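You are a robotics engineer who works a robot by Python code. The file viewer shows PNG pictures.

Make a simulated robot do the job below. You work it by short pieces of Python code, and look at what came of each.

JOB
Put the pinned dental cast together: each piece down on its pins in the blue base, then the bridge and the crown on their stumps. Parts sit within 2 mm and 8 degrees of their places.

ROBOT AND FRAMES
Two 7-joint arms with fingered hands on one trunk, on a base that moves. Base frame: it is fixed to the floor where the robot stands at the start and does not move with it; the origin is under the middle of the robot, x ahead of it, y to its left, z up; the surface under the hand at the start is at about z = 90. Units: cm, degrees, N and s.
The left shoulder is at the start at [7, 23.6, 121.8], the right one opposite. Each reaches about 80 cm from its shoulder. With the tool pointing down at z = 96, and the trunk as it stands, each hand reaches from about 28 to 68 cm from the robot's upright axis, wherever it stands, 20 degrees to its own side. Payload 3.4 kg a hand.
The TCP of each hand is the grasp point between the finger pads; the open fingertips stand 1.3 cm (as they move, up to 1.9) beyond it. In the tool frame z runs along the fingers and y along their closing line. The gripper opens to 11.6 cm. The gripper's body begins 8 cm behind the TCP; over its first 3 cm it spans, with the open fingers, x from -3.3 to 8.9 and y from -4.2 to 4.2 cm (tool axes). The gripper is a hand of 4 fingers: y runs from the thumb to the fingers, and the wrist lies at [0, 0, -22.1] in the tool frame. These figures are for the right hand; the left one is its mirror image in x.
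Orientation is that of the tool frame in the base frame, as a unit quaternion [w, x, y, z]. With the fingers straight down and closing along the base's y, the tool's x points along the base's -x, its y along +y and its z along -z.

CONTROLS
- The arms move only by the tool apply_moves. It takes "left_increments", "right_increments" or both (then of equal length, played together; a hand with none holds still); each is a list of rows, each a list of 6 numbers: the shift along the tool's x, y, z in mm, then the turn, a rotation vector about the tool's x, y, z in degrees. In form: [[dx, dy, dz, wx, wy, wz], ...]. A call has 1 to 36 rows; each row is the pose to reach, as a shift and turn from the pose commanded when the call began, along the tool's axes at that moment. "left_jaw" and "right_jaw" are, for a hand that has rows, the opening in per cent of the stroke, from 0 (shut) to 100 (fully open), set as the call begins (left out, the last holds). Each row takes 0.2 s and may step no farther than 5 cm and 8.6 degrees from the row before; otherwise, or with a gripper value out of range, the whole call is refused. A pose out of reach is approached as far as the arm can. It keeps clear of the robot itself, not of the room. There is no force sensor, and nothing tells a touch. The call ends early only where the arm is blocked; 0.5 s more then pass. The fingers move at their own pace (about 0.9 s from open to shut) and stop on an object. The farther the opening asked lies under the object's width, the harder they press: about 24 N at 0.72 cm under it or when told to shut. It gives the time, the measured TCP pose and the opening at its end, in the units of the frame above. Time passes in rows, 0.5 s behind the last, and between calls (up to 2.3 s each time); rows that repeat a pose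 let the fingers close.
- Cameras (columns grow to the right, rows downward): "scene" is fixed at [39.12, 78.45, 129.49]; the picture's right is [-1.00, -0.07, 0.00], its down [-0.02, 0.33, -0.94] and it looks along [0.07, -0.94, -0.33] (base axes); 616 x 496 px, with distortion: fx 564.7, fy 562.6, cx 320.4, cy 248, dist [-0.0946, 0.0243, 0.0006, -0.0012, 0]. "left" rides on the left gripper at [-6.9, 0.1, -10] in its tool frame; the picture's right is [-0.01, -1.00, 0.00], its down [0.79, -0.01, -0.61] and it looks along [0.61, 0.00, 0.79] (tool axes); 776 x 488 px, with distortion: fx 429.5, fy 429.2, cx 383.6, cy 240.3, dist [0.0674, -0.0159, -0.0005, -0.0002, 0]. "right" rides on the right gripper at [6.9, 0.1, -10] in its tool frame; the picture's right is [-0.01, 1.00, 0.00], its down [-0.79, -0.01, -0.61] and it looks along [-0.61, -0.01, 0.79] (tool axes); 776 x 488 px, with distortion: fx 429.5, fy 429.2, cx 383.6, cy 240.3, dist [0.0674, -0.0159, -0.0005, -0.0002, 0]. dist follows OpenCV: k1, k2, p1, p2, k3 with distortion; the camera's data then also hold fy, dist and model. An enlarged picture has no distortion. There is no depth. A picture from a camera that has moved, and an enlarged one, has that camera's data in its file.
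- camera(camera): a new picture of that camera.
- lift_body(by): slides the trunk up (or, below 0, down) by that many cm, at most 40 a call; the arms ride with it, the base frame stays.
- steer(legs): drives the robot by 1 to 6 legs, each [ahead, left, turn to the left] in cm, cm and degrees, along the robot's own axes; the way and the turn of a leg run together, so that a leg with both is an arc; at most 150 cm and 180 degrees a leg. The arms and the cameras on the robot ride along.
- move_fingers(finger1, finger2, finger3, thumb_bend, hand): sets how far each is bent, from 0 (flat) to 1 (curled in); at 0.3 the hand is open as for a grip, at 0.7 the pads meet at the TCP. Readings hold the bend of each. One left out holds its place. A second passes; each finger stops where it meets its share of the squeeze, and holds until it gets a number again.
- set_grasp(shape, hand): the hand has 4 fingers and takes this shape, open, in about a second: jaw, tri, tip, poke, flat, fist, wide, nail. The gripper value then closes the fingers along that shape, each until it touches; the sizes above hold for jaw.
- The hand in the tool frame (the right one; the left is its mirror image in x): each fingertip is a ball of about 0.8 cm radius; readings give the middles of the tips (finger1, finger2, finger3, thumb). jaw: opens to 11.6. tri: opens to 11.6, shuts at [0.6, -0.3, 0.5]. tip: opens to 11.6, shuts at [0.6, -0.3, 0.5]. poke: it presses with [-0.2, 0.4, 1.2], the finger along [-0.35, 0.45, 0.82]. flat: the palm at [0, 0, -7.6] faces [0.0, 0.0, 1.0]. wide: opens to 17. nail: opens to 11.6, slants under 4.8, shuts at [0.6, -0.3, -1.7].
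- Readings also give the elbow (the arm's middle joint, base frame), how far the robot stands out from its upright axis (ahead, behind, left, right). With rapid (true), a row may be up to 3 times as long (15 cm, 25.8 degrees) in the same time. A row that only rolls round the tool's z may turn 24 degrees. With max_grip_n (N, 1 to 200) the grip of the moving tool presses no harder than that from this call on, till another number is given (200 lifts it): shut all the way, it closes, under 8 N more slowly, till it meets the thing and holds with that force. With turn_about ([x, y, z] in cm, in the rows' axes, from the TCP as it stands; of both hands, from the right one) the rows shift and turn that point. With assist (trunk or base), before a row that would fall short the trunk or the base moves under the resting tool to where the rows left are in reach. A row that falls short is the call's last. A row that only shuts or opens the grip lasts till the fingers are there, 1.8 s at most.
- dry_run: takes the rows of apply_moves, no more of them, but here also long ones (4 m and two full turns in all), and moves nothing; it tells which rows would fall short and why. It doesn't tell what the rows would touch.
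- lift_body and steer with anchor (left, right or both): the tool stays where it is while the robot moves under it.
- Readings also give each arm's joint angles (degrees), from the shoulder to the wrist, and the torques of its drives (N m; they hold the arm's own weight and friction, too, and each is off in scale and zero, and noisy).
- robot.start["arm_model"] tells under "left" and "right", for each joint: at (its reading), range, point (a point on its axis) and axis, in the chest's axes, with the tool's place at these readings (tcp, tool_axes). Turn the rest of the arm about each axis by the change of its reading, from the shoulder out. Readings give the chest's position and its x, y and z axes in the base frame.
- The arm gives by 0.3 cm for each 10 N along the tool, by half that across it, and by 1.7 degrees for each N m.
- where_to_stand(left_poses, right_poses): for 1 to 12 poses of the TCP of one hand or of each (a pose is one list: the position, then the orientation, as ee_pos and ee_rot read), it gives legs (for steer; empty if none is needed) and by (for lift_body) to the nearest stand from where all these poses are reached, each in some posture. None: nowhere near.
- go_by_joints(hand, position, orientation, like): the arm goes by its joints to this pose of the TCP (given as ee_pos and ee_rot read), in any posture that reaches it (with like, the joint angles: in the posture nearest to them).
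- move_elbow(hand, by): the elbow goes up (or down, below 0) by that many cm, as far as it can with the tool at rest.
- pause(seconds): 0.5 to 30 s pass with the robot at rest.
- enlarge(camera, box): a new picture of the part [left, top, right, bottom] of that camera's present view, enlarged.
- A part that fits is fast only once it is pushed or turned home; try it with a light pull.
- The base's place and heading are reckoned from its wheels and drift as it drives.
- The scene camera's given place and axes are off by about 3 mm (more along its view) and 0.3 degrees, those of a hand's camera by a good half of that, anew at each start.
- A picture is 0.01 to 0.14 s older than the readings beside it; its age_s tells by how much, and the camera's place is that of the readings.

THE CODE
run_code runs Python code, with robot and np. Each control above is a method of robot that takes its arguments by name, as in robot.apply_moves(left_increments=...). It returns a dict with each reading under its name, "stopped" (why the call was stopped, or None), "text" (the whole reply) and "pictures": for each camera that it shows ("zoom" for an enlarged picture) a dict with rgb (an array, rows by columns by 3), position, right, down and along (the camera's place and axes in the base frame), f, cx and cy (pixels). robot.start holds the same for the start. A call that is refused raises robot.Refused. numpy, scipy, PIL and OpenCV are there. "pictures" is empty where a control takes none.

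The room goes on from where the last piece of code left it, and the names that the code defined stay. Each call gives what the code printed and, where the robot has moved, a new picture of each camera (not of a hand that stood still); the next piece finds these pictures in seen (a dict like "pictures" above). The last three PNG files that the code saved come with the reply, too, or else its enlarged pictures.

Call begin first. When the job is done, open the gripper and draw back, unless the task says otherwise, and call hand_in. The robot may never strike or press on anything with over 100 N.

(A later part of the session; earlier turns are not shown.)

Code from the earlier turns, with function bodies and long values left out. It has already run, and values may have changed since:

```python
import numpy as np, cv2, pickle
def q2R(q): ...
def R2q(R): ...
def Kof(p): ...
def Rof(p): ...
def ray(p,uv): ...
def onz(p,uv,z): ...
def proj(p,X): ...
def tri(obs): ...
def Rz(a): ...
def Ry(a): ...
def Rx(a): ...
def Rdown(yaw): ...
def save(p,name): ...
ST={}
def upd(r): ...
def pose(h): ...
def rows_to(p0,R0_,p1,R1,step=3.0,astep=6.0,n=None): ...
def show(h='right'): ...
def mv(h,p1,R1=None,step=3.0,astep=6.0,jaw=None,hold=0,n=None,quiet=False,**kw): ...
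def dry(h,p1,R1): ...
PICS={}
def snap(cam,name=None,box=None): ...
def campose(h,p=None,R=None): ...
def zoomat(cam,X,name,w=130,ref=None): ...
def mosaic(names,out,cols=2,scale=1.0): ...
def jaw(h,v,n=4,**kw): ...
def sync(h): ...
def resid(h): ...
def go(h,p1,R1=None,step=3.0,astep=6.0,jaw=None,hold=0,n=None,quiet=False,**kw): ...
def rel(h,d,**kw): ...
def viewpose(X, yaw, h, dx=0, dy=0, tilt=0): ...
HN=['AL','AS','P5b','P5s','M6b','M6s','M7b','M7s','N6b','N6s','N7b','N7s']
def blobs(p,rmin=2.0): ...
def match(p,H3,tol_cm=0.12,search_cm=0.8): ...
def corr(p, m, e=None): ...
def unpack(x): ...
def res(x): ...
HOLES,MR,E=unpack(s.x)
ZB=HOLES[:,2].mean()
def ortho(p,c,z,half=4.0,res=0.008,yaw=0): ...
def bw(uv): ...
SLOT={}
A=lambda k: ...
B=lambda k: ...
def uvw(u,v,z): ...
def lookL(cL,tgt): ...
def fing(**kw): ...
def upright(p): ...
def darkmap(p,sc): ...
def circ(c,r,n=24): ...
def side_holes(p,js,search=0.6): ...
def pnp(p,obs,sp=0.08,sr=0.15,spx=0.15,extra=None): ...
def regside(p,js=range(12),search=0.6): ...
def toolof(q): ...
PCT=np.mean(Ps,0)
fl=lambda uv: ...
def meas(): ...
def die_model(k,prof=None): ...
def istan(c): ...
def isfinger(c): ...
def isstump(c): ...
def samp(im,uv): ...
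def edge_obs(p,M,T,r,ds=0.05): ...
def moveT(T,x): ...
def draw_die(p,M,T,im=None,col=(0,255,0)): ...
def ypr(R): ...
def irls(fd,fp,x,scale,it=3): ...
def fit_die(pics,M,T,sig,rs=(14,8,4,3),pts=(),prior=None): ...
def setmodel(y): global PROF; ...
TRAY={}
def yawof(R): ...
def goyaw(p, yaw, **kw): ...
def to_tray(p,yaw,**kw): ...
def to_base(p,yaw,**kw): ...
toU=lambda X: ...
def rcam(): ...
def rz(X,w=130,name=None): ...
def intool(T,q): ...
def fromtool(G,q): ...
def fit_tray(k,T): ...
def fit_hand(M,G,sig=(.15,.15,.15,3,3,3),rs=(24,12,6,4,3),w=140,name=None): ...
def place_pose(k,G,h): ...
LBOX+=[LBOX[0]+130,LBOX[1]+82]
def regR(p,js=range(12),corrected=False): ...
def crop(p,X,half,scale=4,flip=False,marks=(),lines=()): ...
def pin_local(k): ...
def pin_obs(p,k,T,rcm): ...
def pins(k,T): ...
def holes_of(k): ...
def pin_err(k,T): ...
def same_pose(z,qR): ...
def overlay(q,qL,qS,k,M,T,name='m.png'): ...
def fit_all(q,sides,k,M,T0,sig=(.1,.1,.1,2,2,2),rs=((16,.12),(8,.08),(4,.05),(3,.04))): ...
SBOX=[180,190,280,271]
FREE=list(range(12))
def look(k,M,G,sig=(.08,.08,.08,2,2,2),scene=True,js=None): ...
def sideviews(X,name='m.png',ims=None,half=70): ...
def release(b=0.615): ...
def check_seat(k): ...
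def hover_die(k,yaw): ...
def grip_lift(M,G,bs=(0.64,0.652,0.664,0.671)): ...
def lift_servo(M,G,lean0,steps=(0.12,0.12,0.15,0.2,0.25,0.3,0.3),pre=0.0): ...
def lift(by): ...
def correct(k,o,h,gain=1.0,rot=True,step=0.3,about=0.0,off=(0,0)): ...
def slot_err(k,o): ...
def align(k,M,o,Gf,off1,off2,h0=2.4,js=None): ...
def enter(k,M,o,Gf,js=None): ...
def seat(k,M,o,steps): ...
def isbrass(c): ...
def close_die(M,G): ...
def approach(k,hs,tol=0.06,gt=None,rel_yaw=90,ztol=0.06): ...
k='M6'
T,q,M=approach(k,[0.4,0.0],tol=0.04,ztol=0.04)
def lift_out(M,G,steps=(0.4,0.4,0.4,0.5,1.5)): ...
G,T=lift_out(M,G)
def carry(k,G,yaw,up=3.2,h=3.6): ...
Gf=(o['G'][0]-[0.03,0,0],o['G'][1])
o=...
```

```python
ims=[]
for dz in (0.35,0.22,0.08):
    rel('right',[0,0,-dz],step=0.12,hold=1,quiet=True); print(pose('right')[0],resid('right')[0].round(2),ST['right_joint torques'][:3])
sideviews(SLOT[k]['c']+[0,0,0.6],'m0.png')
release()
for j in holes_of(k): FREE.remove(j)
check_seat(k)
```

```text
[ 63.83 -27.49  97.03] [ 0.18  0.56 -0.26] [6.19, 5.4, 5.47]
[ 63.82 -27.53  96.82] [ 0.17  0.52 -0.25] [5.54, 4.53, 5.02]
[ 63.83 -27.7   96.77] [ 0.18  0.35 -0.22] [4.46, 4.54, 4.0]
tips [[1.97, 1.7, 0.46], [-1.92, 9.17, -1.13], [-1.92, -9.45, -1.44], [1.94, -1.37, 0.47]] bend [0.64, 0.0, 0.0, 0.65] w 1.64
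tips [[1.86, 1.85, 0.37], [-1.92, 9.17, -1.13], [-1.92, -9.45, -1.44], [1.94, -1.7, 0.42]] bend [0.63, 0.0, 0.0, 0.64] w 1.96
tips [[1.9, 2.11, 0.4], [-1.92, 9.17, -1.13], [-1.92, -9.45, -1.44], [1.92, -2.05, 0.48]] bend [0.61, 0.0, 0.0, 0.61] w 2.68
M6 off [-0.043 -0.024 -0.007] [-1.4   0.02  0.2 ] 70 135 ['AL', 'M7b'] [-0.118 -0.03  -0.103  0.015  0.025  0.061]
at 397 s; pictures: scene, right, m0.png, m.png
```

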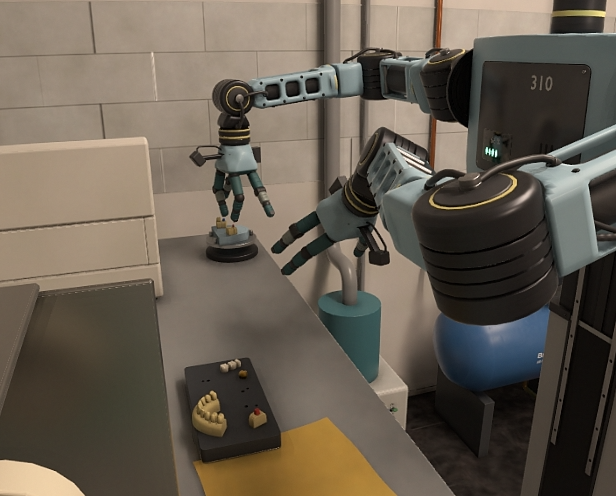

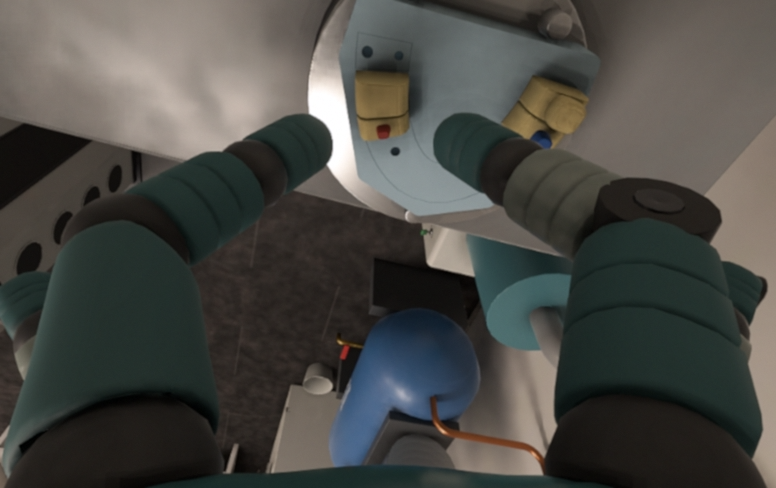

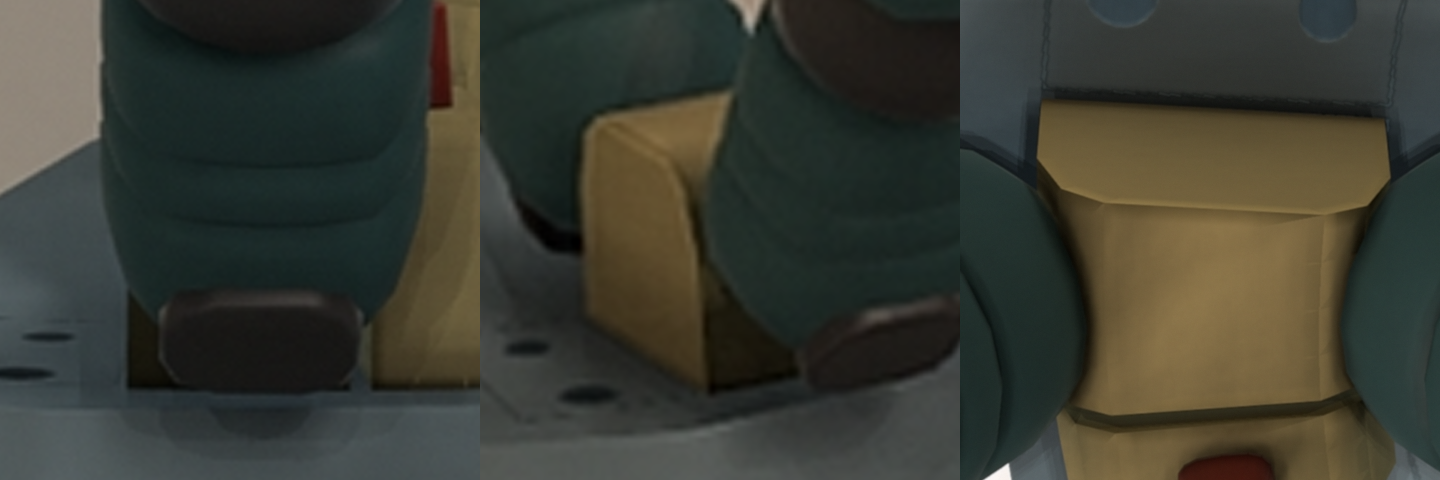

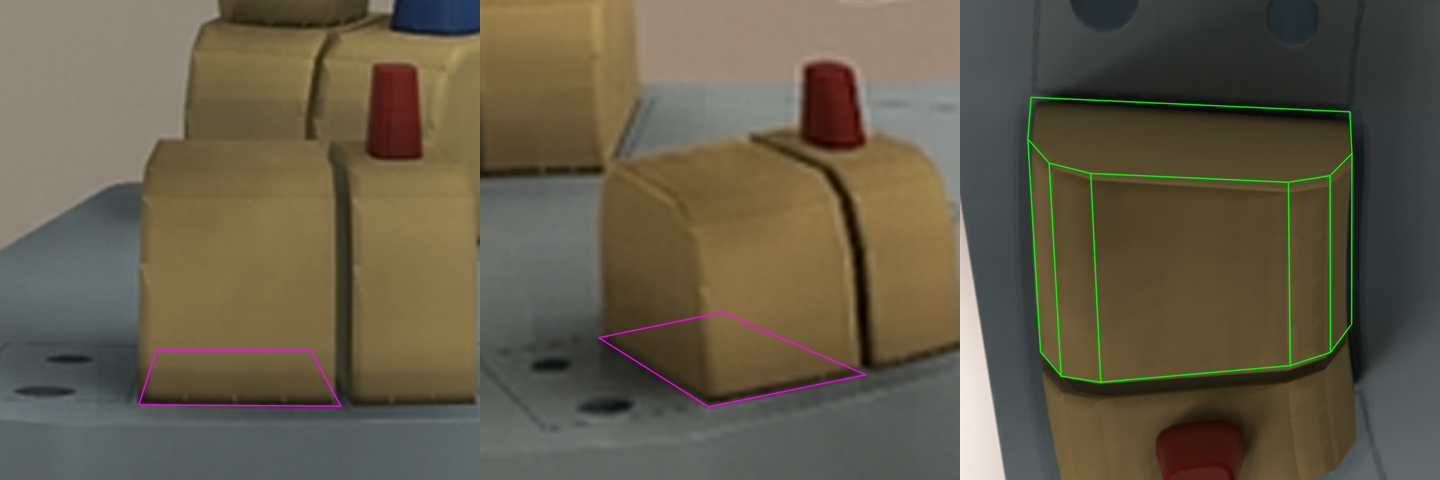

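```python
lib14=r'''
REF={}
def gimg(p):
    g=cv2.GaussianBlur(p['rgb'].astype(np.float32),(0,0),0.8); return g
def make_ref(cam,q,pts):
    REF[cam]=(q,gimg(q),[(np.array(uv,float),onz(q,np.array(uv,float),z)) for uv,z in pts])
def track(p,cam,half=14,search=45):
    q,gr,L=REF[cam]; g=gimg(p); X=[];U=[]; H,W=g.shape[:2]
    p0=corr(p,np.zeros(6),q['e'])
    for uv,P in L:
        t=cv2.getRectSubPix(gr,(2*half+1,)*2,tuple(float(a) for a in uv)); c=np.round(proj(p0,P))
        if not(half<c[0]<W-half and half<c[1]<H-half): continue
        S_=cv2.getRectSubPix(g,(2*(half+search)+1,)*2,tuple(float(a) for a in c))
        C=cv2.matchTemplate(S_,t,cv2.TM_CCOEFF_NORMED); _,m,_,l=cv2.minMaxLoc(C)
        if m<0.85 or min(l)<1 or max(l)>2*search-1: continue
        a=C[l[1]-1:l[1]+2,l[0]-1:l[0]+2].astype(float); gx=np.array([a[1,2]-a[1,0],a[2,1]-a[0,1]])/2
        Hh=np.array([[a[1,2]-2*a[1,1]+a[1,0],(a[2,2]-a[2,0]-a[0,2]+a[0,0])/4],[0,a[2,1]-2*a[1,1]+a[0,1]]]); Hh[1,0]=Hh[0,1]
        d=np.clip(-np.linalg.solve(Hh,gx),-1,1); X.append(P); U.append(c+np.array(l)-search+d)
    X=np.array(X);U=np.array(U); D=U-proj(p0,X); ok=np.linalg.norm(D-np.median(D,0),axis=1)<2.5
    return p0,X[ok],U[ok]
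def regside(p,js=(),search=0.6):
    cam=p['cam']; p0,X,U=track(p,cam,half=14 if cam=='left' else 10,search=45 if cam=='left' else 6)
    sp,sr=(0.1,0.2) if cam=='left' else (0.01,0.005)
    f=lambda e:np.r_[(proj(corr(p0,np.zeros(6),e),X)-U).ravel()/0.3,e/np.array([sp]*3+[sr]*3)]
    s=irls(lambda e:f(e)[:-6]*0.5,lambda e:f(e)[-6:],np.zeros(6),0.1,it=4); q=corr(p0,np.zeros(6),s.x)
    q['e']=s.x; q['rms']=float(np.sqrt(np.mean((proj(q,X)-U)**2))); q['nh']=len(X); return q
'''
qL0=regside(PICS['L0z'],range(12)); 
print(qL0['nh'],qL0['rms'])
S_now=snap('scene',None,SBOX)
qS0=regside(S_now,FREE); print(qS0['e'],qS0['nh'],qS0['rms'])
regside_holes=regside
open('lib14.py','w').write(lib14); exec(lib14)
fl2=lambda u,v:(775-u,486-v)
ptsL=[(fl2(182,372),ZB),(fl2(280,381),ZB),(fl2(535,380),ZB),(fl2(623,354),ZB),(fl2(585,327),ZB),(fl2(184,461),ZB-1.6),(fl2(536,469),ZB-1.6),(fl2(622,446),ZB-1.6),(fl2(630,391),ZB-0.55),(fl2(667,392),ZB-0.55),(fl2(165,390),ZB-0.55),(fl2(668,445),ZB-1.6)]
make_ref('left',qL0,ptsL)
im=upright(qL0)
for uv,z in ptsL: cv2.circle(im,fl2(*uv),14,(255,0,255),1)
print(np.array([l[1] for l in REF['left'][2]]).round(1))
qL=regside(snap('left',None,LBOX)); print(qL['e'],qL['nh'],qL['rms'])
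oh=side_holes(qL,FREE,0.1); print({HN[j]:(uv-proj(qL,HOLES[j])).round(2) for j,uv in oh.items()})
mosaic([im,qS0['rgb']],'m.png')
```

```text
9 0.06206984025007491
[ 0.066  0.042 -0.005  0.037  0.036  0.189] 3 0.18379714883234022
[[ 67.  -24.2  95.2]
 [ 65.3 -24.7  95.2]
 [ 62.2 -27.7  95.2]
 [ 62.4 -30.7  95.2]
 [ 64.5 -32.6  95.2]
 [ 67.1 -24.4  93.6]
 [ 62.3 -28.   93.6]
 [ 62.3 -30.5  93.6]
 [ 62.  -30.3  94.7]
 [ 61.5 -30.7  94.7]
 [ 68.  -24.9  94.7]
 [ 61.7 -31.1  93.6]]
[ 0.013  0.027 -0.046  0.03   0.117  0.086] 10 0.12960219514206853
{'AL': array([-0.49,  0.03]), 'AS': array([0.29, 0.09]), 'M7b': array([-0.5 ,  0.57]), 'M7s': array([-0.98,  0.19])}
at 397 s; pictures: m.png
```

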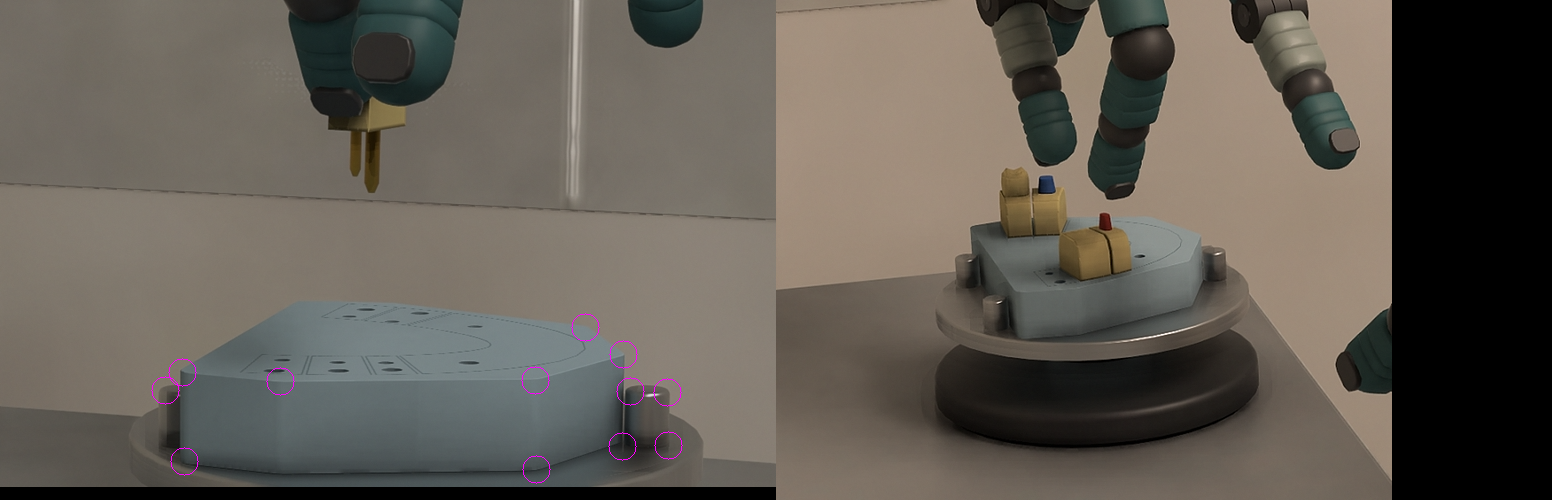

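```python
ES=np.array([-0.117,0.166,-0.091,0.022,-0.207,0.2])
regside_land=regside
def regside(p,js=(),search=0.6):
    if p['cam']=='left': return regside_land(p)
    q=corr(p,np.zeros(6),ES); q['e']=ES; q['rms']=0.0; q['nh']=0; return q
qS=regside(S_now); oh=side_holes(qS,FREE,0.1); print({HN[j]:(uv-proj(qS,HOLES[j])).round(2) for j,uv in oh.items()})
k='M7'; GT=np.array([1.9,0,1.53])
rel('right',[0,0,3],quiet=True)
fing(finger1=0.622,thumb_bend=0.622)
c,a=TRAY[k]; print(dry('right',c+[0,0,2.5]-Rdown(321.4)@GT,Rdown(321.4)))
R_=Rdown(321.4); p_=c-R_@GT
print([toU(p_+R_@np.array(t)).round(1).tolist() for t in ST['right_fingertips']],toU(p_+R_@PCT))
```

```text
{'AL': array([-0.41, -0.14]), 'M7b': array([-0.07, -0.35]), 'M7s': array([-0.62, -0.66])}
tips [[1.96, 2.06, 0.42], [-1.92, 9.17, -1.13], [-1.92, -9.45, -1.44], [1.89, -2.01, 0.44]] bend [0.62, 0.0, 0.0, 0.62] w 2.49
every row is in reach
right fingertips at the last pose, as now bent (base frame): [[51.0, 30.6, 95.4], [58.5, 33.9, 97.0], [46.8, 19.3, 97.2], [48.5, 27.5, 95.3]]
[[59.2, 8.3, 93.1], [67.3, 8.3, 94.6], [50.9, -0.6, 94.9], [55.6, 6.3, 93.0]] [ 55.09   11.577 103.555]
at 398 s; pictures: scene, right
```

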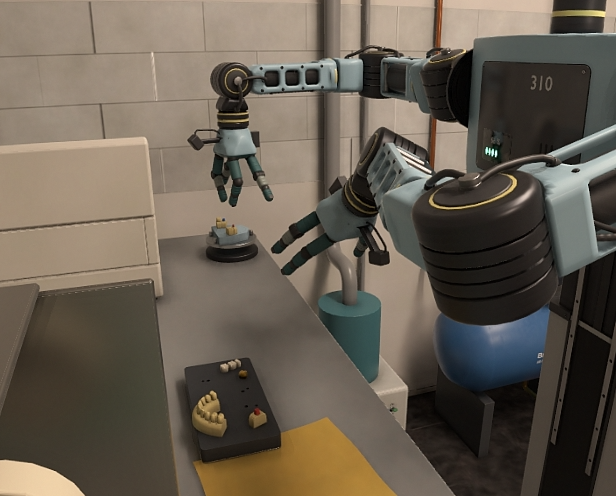

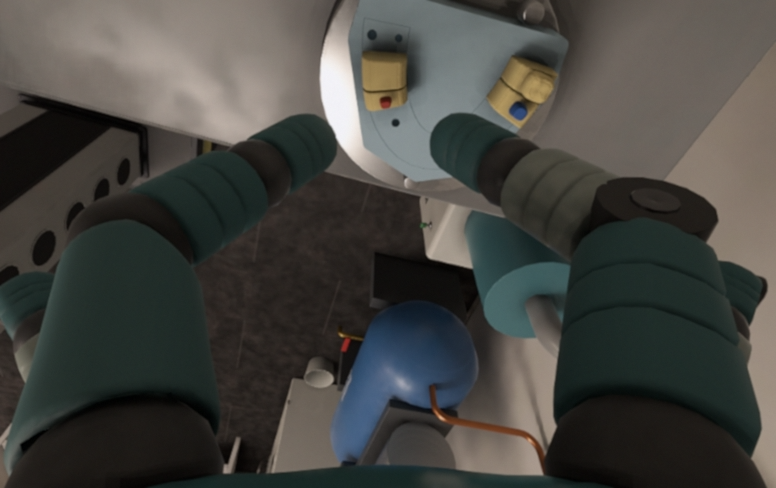

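```python
def hover_die(k,yaw,h=2.8):
    c,a=TRAY[k]; to_tray(c+[-0.1,0,h]-Rdown(yaw)@GT-resid('right')[0]*[1,1,0]*0.6,yaw)
hover_die(k,321.4)
T,q,M=approach(k,[2.0,0.4,0.0],tol=0.04,ztol=0.04); G=intool(T,q); print(G[0]); Gp=G
save(draw_die(q,M,T),'fit.png'); z=zoomat('scene',T[0]+[1,0,1],'S0z',w=110)
```

```text
right cmd [51.153 27.736 96.28 ] ypr [-38.6   0.    0. ] res [ 0.09  0.46 -0.43] [-0.22  0.08 -0.19] w 2.48 J [77.0, 1.3, -85.5, 69.2, -103.6, 89.2, -141.0]
h 2.0 err [-0.07  0.03 -0.08] dyaw -0.6 die [49.95 29.04 91.78] 135 159 0.25
h 0.4 err [-0.01  0.    0.07] dyaw -0.6 die [49.86 29.18 91.94] 120 149 0.33
h 0.0 err [ 0.   -0.   -0.01] dyaw -0.6 die [49.91 29.27 91.94] 119 149 0.36
[ 1.896 -0.002  1.539]
at 410 s; pictures: scene, right, fit.png, S0z.png
```

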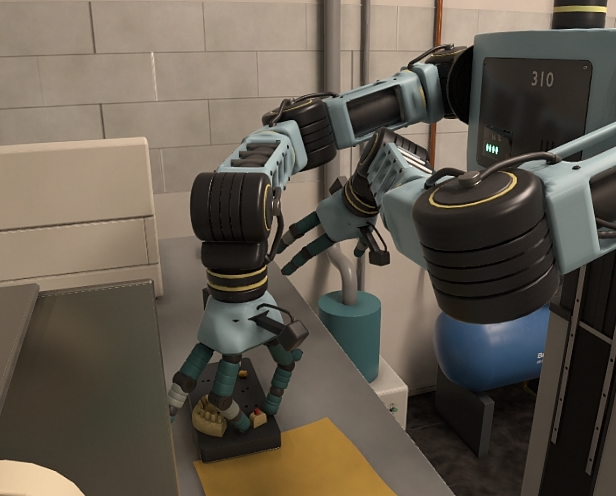

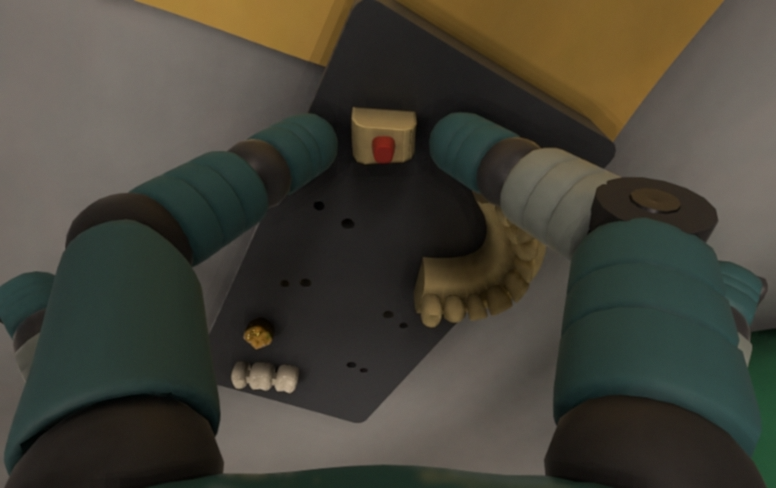

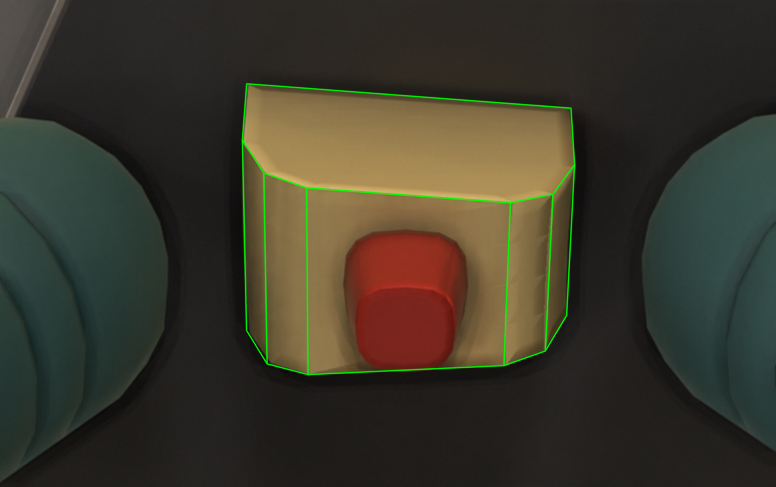

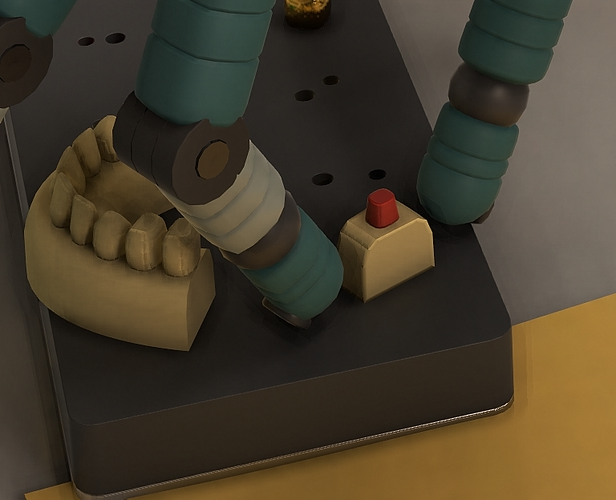

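```python
s=G[0][1]/14.5*0.7
for b1,bt in ((0.64,0.64),(0.652,0.652),(0.665,0.662)):
    fing(finger1=b1-s,thumb_bend=bt+s); G,T,q=fit_hand(M,Gp,sig=(.1,.15,.1,1.5,1.5,2),rs=(40,20,10,5,3))
G,T=lift_out(M,G)
```

```text
tips [[1.82, 1.67, 0.41], [-1.92, 9.17, -1.13], [-1.92, -9.45, -1.44], [1.99, -1.7, 0.52]] bend [0.64, 0.0, 0.0, 0.64] w 1.89
in hand [ 1.864 -0.023  1.528] ypr [-90.6    0.26  -0.88] 116 139 0.3
tips [[1.91, 1.58, 0.39], [-1.92, 9.17, -1.13], [-1.92, -9.45, -1.44], [1.88, -1.48, 0.48]] bend [0.65, 0.0, 0.0, 0.65] w 1.59
in hand [ 1.867 -0.004  1.526] ypr [-90.57   0.12  -0.85] 108 114 0.15
tips [[1.89, 1.5, 0.56], [-1.92, 9.17, -1.13], [-1.92, -9.45, -1.44], [1.9, -1.37, 0.53]] bend [0.65, 0.0, 0.0, 0.66] w 1.35
in hand [1.861 0.018 1.569] ypr [-90.48  -0.34  -0.79] 102 106 0.16
in hand [1.868 0.006 1.698] ypr [-90.24  -0.81  -1.01] 101 102 0.14
in hand [1.866 0.006 1.699] ypr [-90.23  -0.83  -0.88] 101 101 0.14
in hand [1.865 0.006 1.702] ypr [-90.24  -0.84  -0.88] 96 96 0.14
in hand [1.864 0.006 1.704] ypr [-90.24  -0.81  -0.88] 96 96 0.14
in hand [1.862 0.007 1.709] ypr [-90.22  -0.79  -0.88] 97 97 0.12
lifted 3.2 [[1.89, 1.5, 0.56], [-1.92, 9.17, -1.13], [-1.92, -9.45, -1.44], [1.79, -1.35, 0.48]]
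at 417 s; pictures: scene, right, left, fit.png, S0z.png
```

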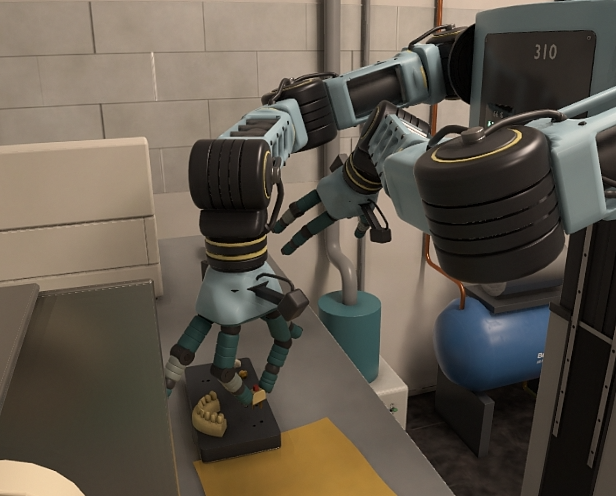

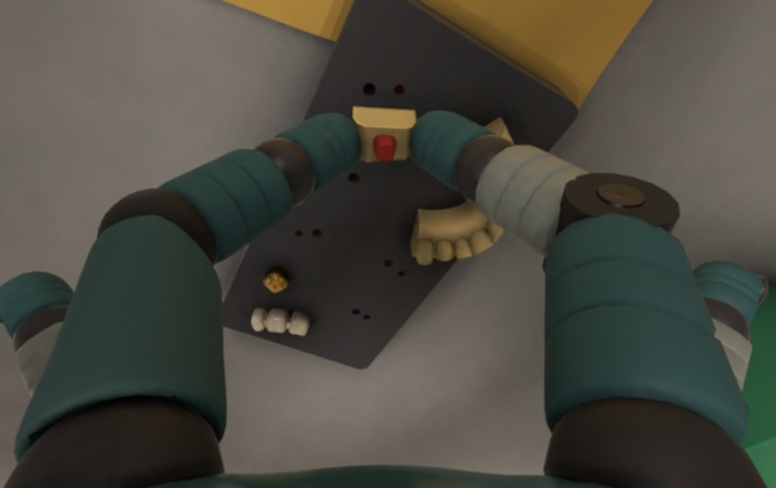

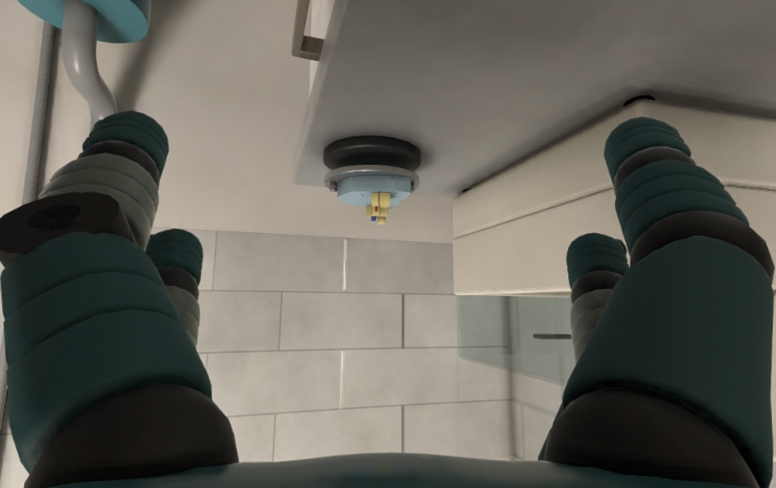

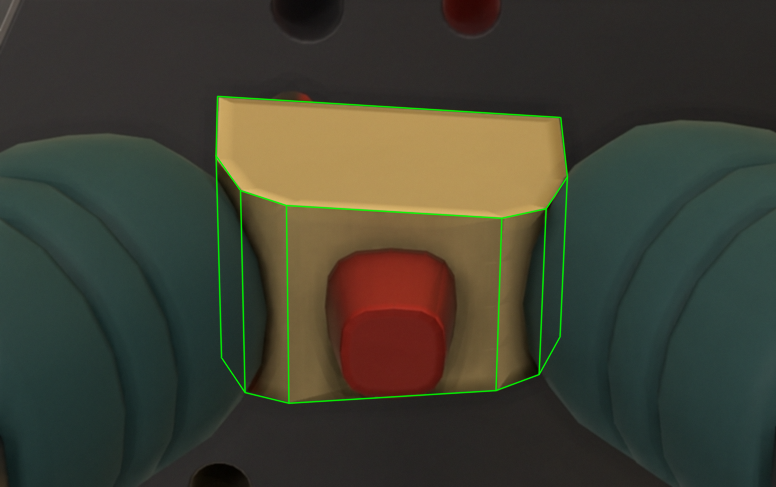

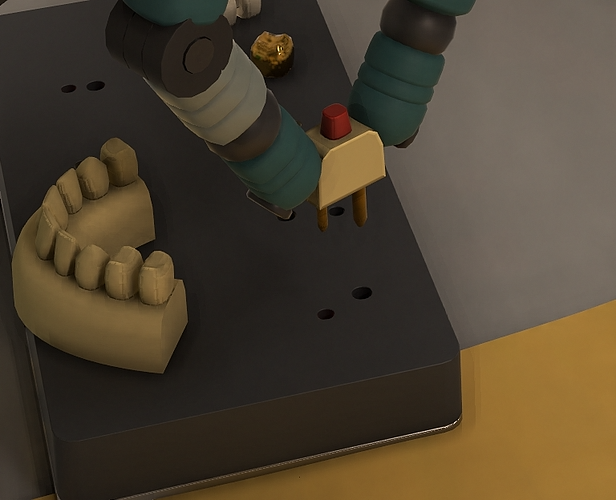

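```python
regR_holes=regR
def regR(p,js=range(12),corrected=False):
    try: return regR_holes(p,js,corrected)
    except RuntimeError:
        q=corr(p,MR); q.update(e=np.zeros(6),rms=0.0,nh=0,js=[]); return q
carry(k,G,213.4)
o=look(k,M,G,(.1,.1,.1,2,2,2)); print(o['inf'])
overlay(o['q'],o['qL'],o['qS'],k,M,o['T'])
```

```text
right cmd [ 64.62  -27.016 100.52 ] ypr [-146.6    0.     0. ] res [ 0.02  0.26 -0.56] [-0.18  0.19  0.32] w 1.25 J [65.3, 92.5, -70.4, 99.4, -89.9, 84.7, -93.7]
h 3.24 long [0.074 0.04  1.944] short [0.076 0.034 2.327] ypr [-0.04 -0.93 -0.1 ] G [1.93 0.   1.67] n [59, 52, 72] 161 holes 3 [10, 0] rms 0.03 [0.28, 0.0]
{'n': [59, 52, 72], 'inl': 161, 'nuis': array([-1.082, -0.006,  0.038,  0.003]), 'sd': array([0.003, 0.003, 0.002, 0.21 , 0.244, 0.17 ])}
at 429 s; pictures: scene, right, left, m.png
```

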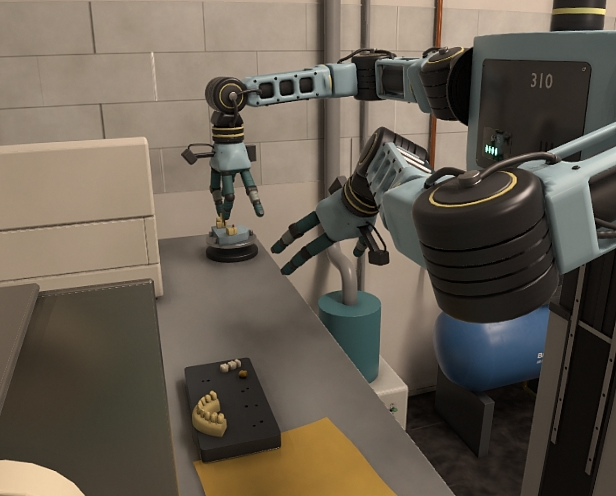

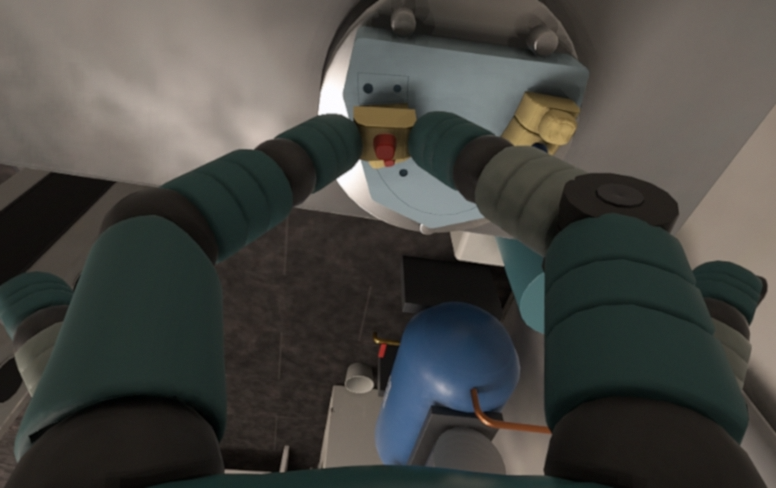

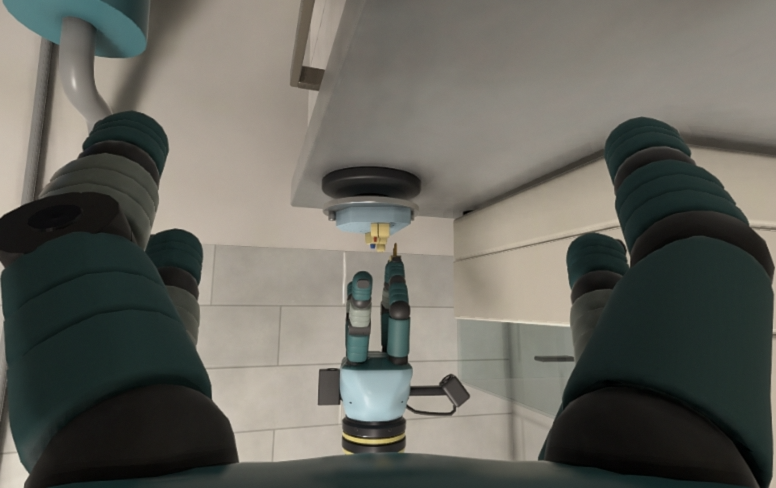

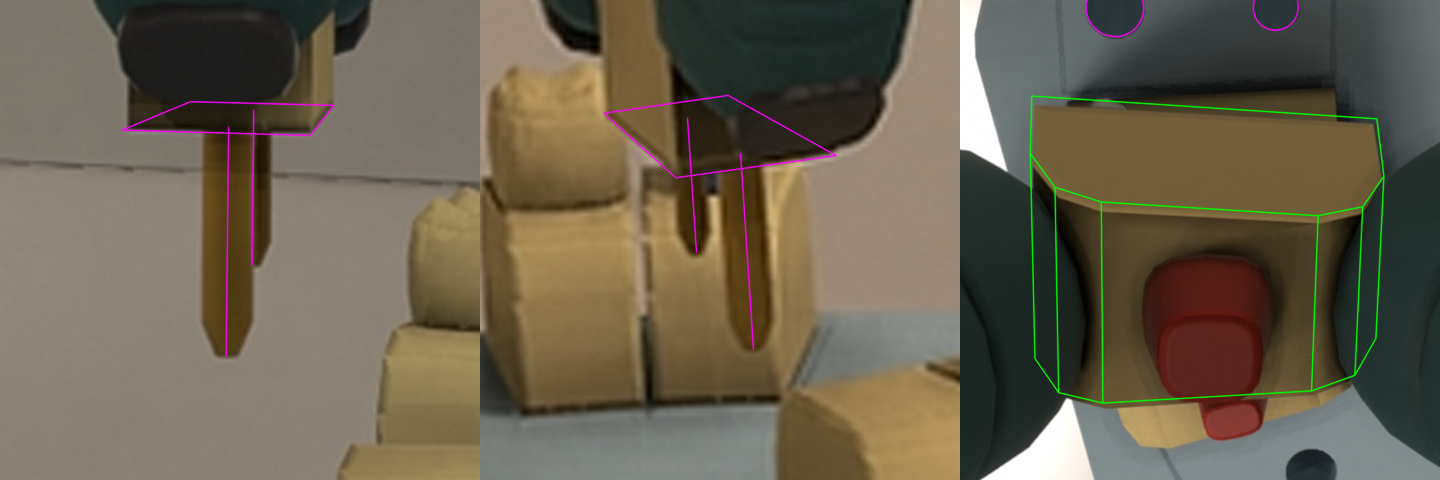

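```python
Gf=o['G']
o=align(k,M,o,Gf,(0,-0.02),(0,-0.01),h0=2.0)
if np.abs(o['e'][:,:2]).max()<0.055: o=enter(k,M,o,Gf)
```

```text
h 2.10 long [0.049 0.123 0.8  ] short [0.039 0.114 1.193] ypr [-0.73 -0.37 -0.05] G [ 1.95 -0.    1.6 ] n [70, 49, 59] 166 holes 1 [10, 0] rms 0.0 [0.28, 0.0]
h 1.94 long [0.123 0.035 0.641] short [0.112 0.029 1.042] ypr [-0.72  0.03 -0.02] G [ 1.98 -0.    1.6 ] n [27, 51, 63] 124 holes 1 [10, 0] rms 0.0 [0.26, 0.0]
h 1.91 long [-0.034  0.046  0.612] short [-0.044  0.04   1.012] ypr [-0.59  0.01 -0.14] G [1.89 0.   1.73] n [81, 50, 63] 179 holes 1 [10, 0] rms 0.0 [0.28, 0.0]
h 1.74 long [-0.106 -0.125  0.43 ] short [-0.117 -0.125  0.843] ypr [-0.54  0.73  0.1 ] G [1.94 0.01 1.65] n [62, 50, 66] 167 holes 2 [10, 0] rms 0.01 [0.3, 0.0]
h 1.41 long [ 0.018 -0.106  0.108] short [ 0.012 -0.107  0.514] ypr [-0.39  0.32  0.13] G [1.96 0.01 1.61] n [45, 49, 72] 150 holes 1 [9, 0] rms 0.0 [0.33, 0.0]
h 1.44 long [ 0.036 -0.     0.144] short [ 0.029 -0.007  0.541] ypr [-0.61 -0.2   0.11] G [ 1.93 -0.    1.66] n [63, 52, 68] 161 holes 1 [9, 0] rms 0.0 [0.28, 0.0]
[[-0.02  -0.03 ]
 [-0.022 -0.02 ]]
h 1.08 long [ 0.026  0.025 -0.224] short [0.026 0.029 0.191] ypr [-0.06  0.91  0.89] G [1.89 0.02 1.69] n [83, 49, 52] 168 holes 1 [9, 0] rms 0.0 [0.35, 0.0]
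h 0.58 long [-0.043  0.018 -0.716] short [-0.044  0.017 -0.324] ypr [-0.09 -0.42  0.85] G [1.85 0.02 1.74] n [23] 23 holes 1 [9, 0] rms 0.0 [0.49, 0.0]
at 436 s; pictures: scene, right, m.png, m0.png, m1.png
```

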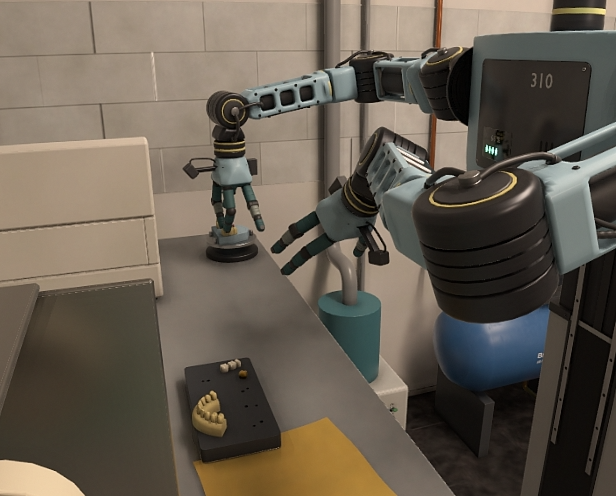

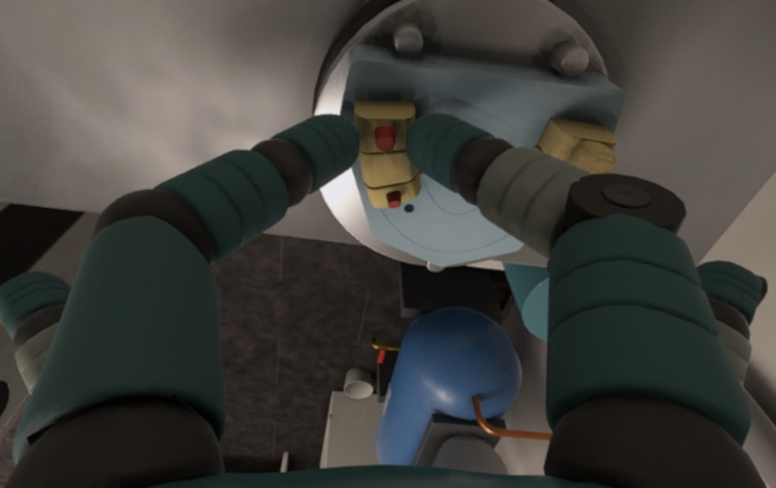

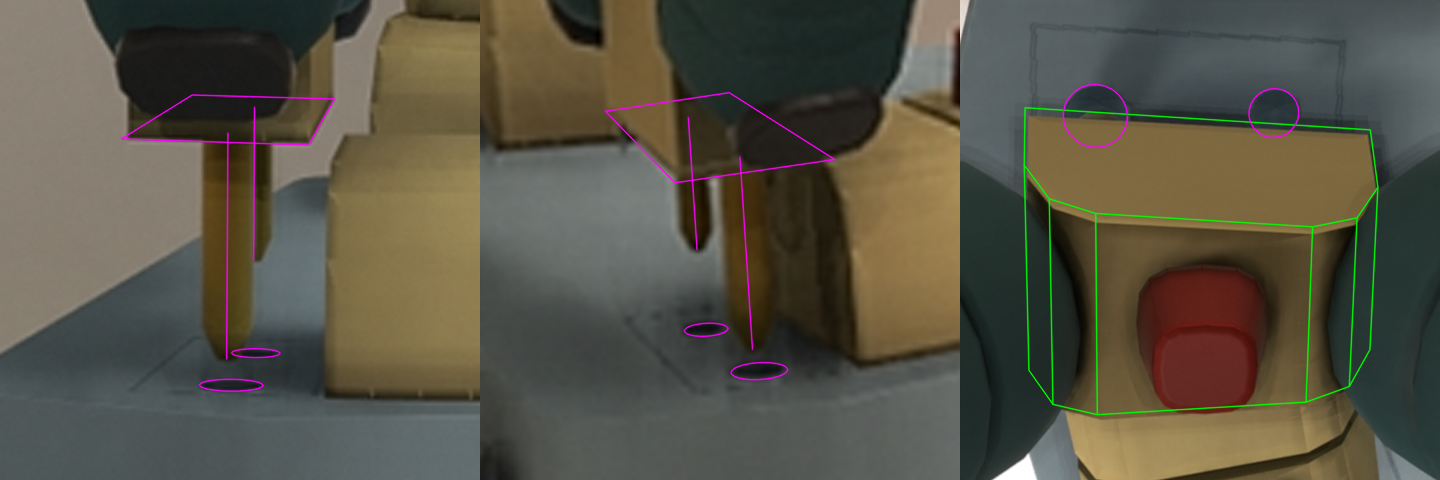

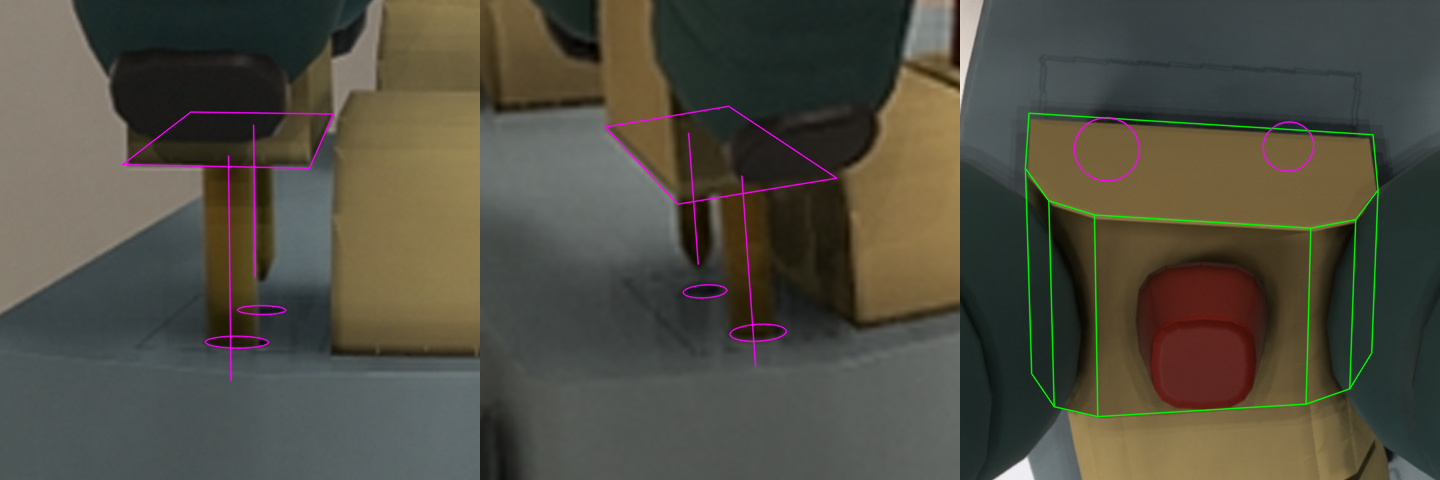

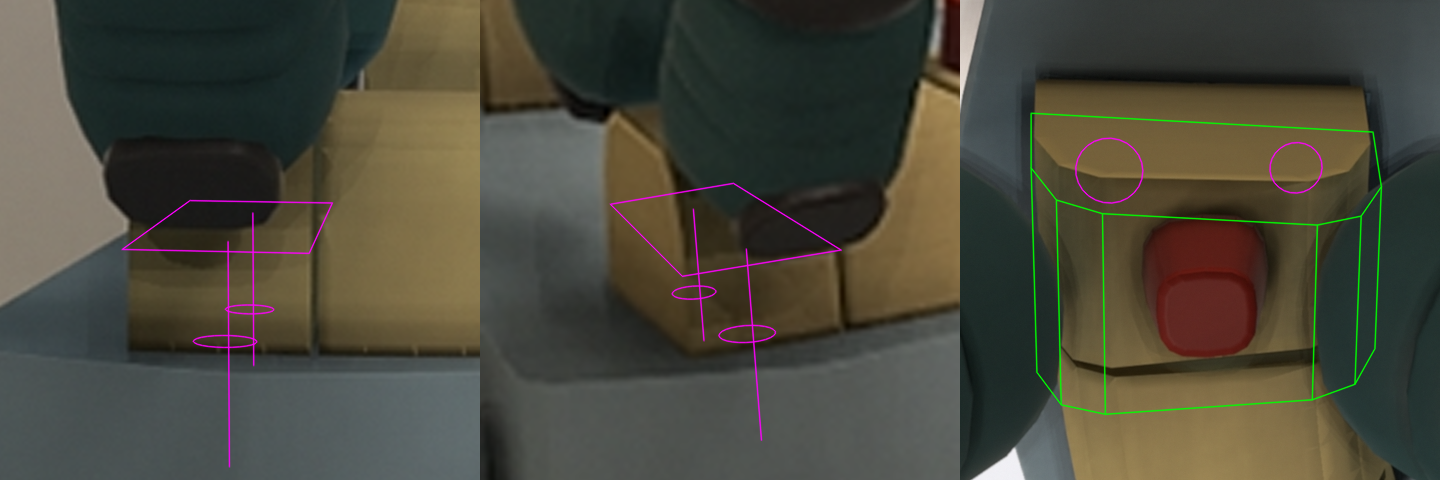

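```python
fing(finger1=0.64,thumb_bend=0.64); fing(finger1=0.615,thumb_bend=0.615)
rel('right',[0,0,3.0],step=0.5,quiet=True)
for j in holes_of(k): FREE.remove(j)
check_seat(k)
```

```text
tips [[1.82, 1.69, 0.47], [-1.92, 9.17, -1.13], [-1.92, -9.45, -1.44], [1.86, -1.73, 0.5]] bend [0.64, 0.0, 0.0, 0.64] w 1.82
tips [[1.87, 2.08, 0.41], [-1.92, 9.17, -1.13], [-1.92, -9.45, -1.44], [1.86, -2.08, 0.51]] bend [0.61, 0.0, 0.0, 0.61] w 2.71
M7 off [-0.061 -0.01  -0.009] [1.63 0.01 0.22] 57 137 ['AL'] [ 0.002  0.069 -0.02   0.06  -0.01  -0.019]
at 439 s; pictures: scene, right, m.png
```

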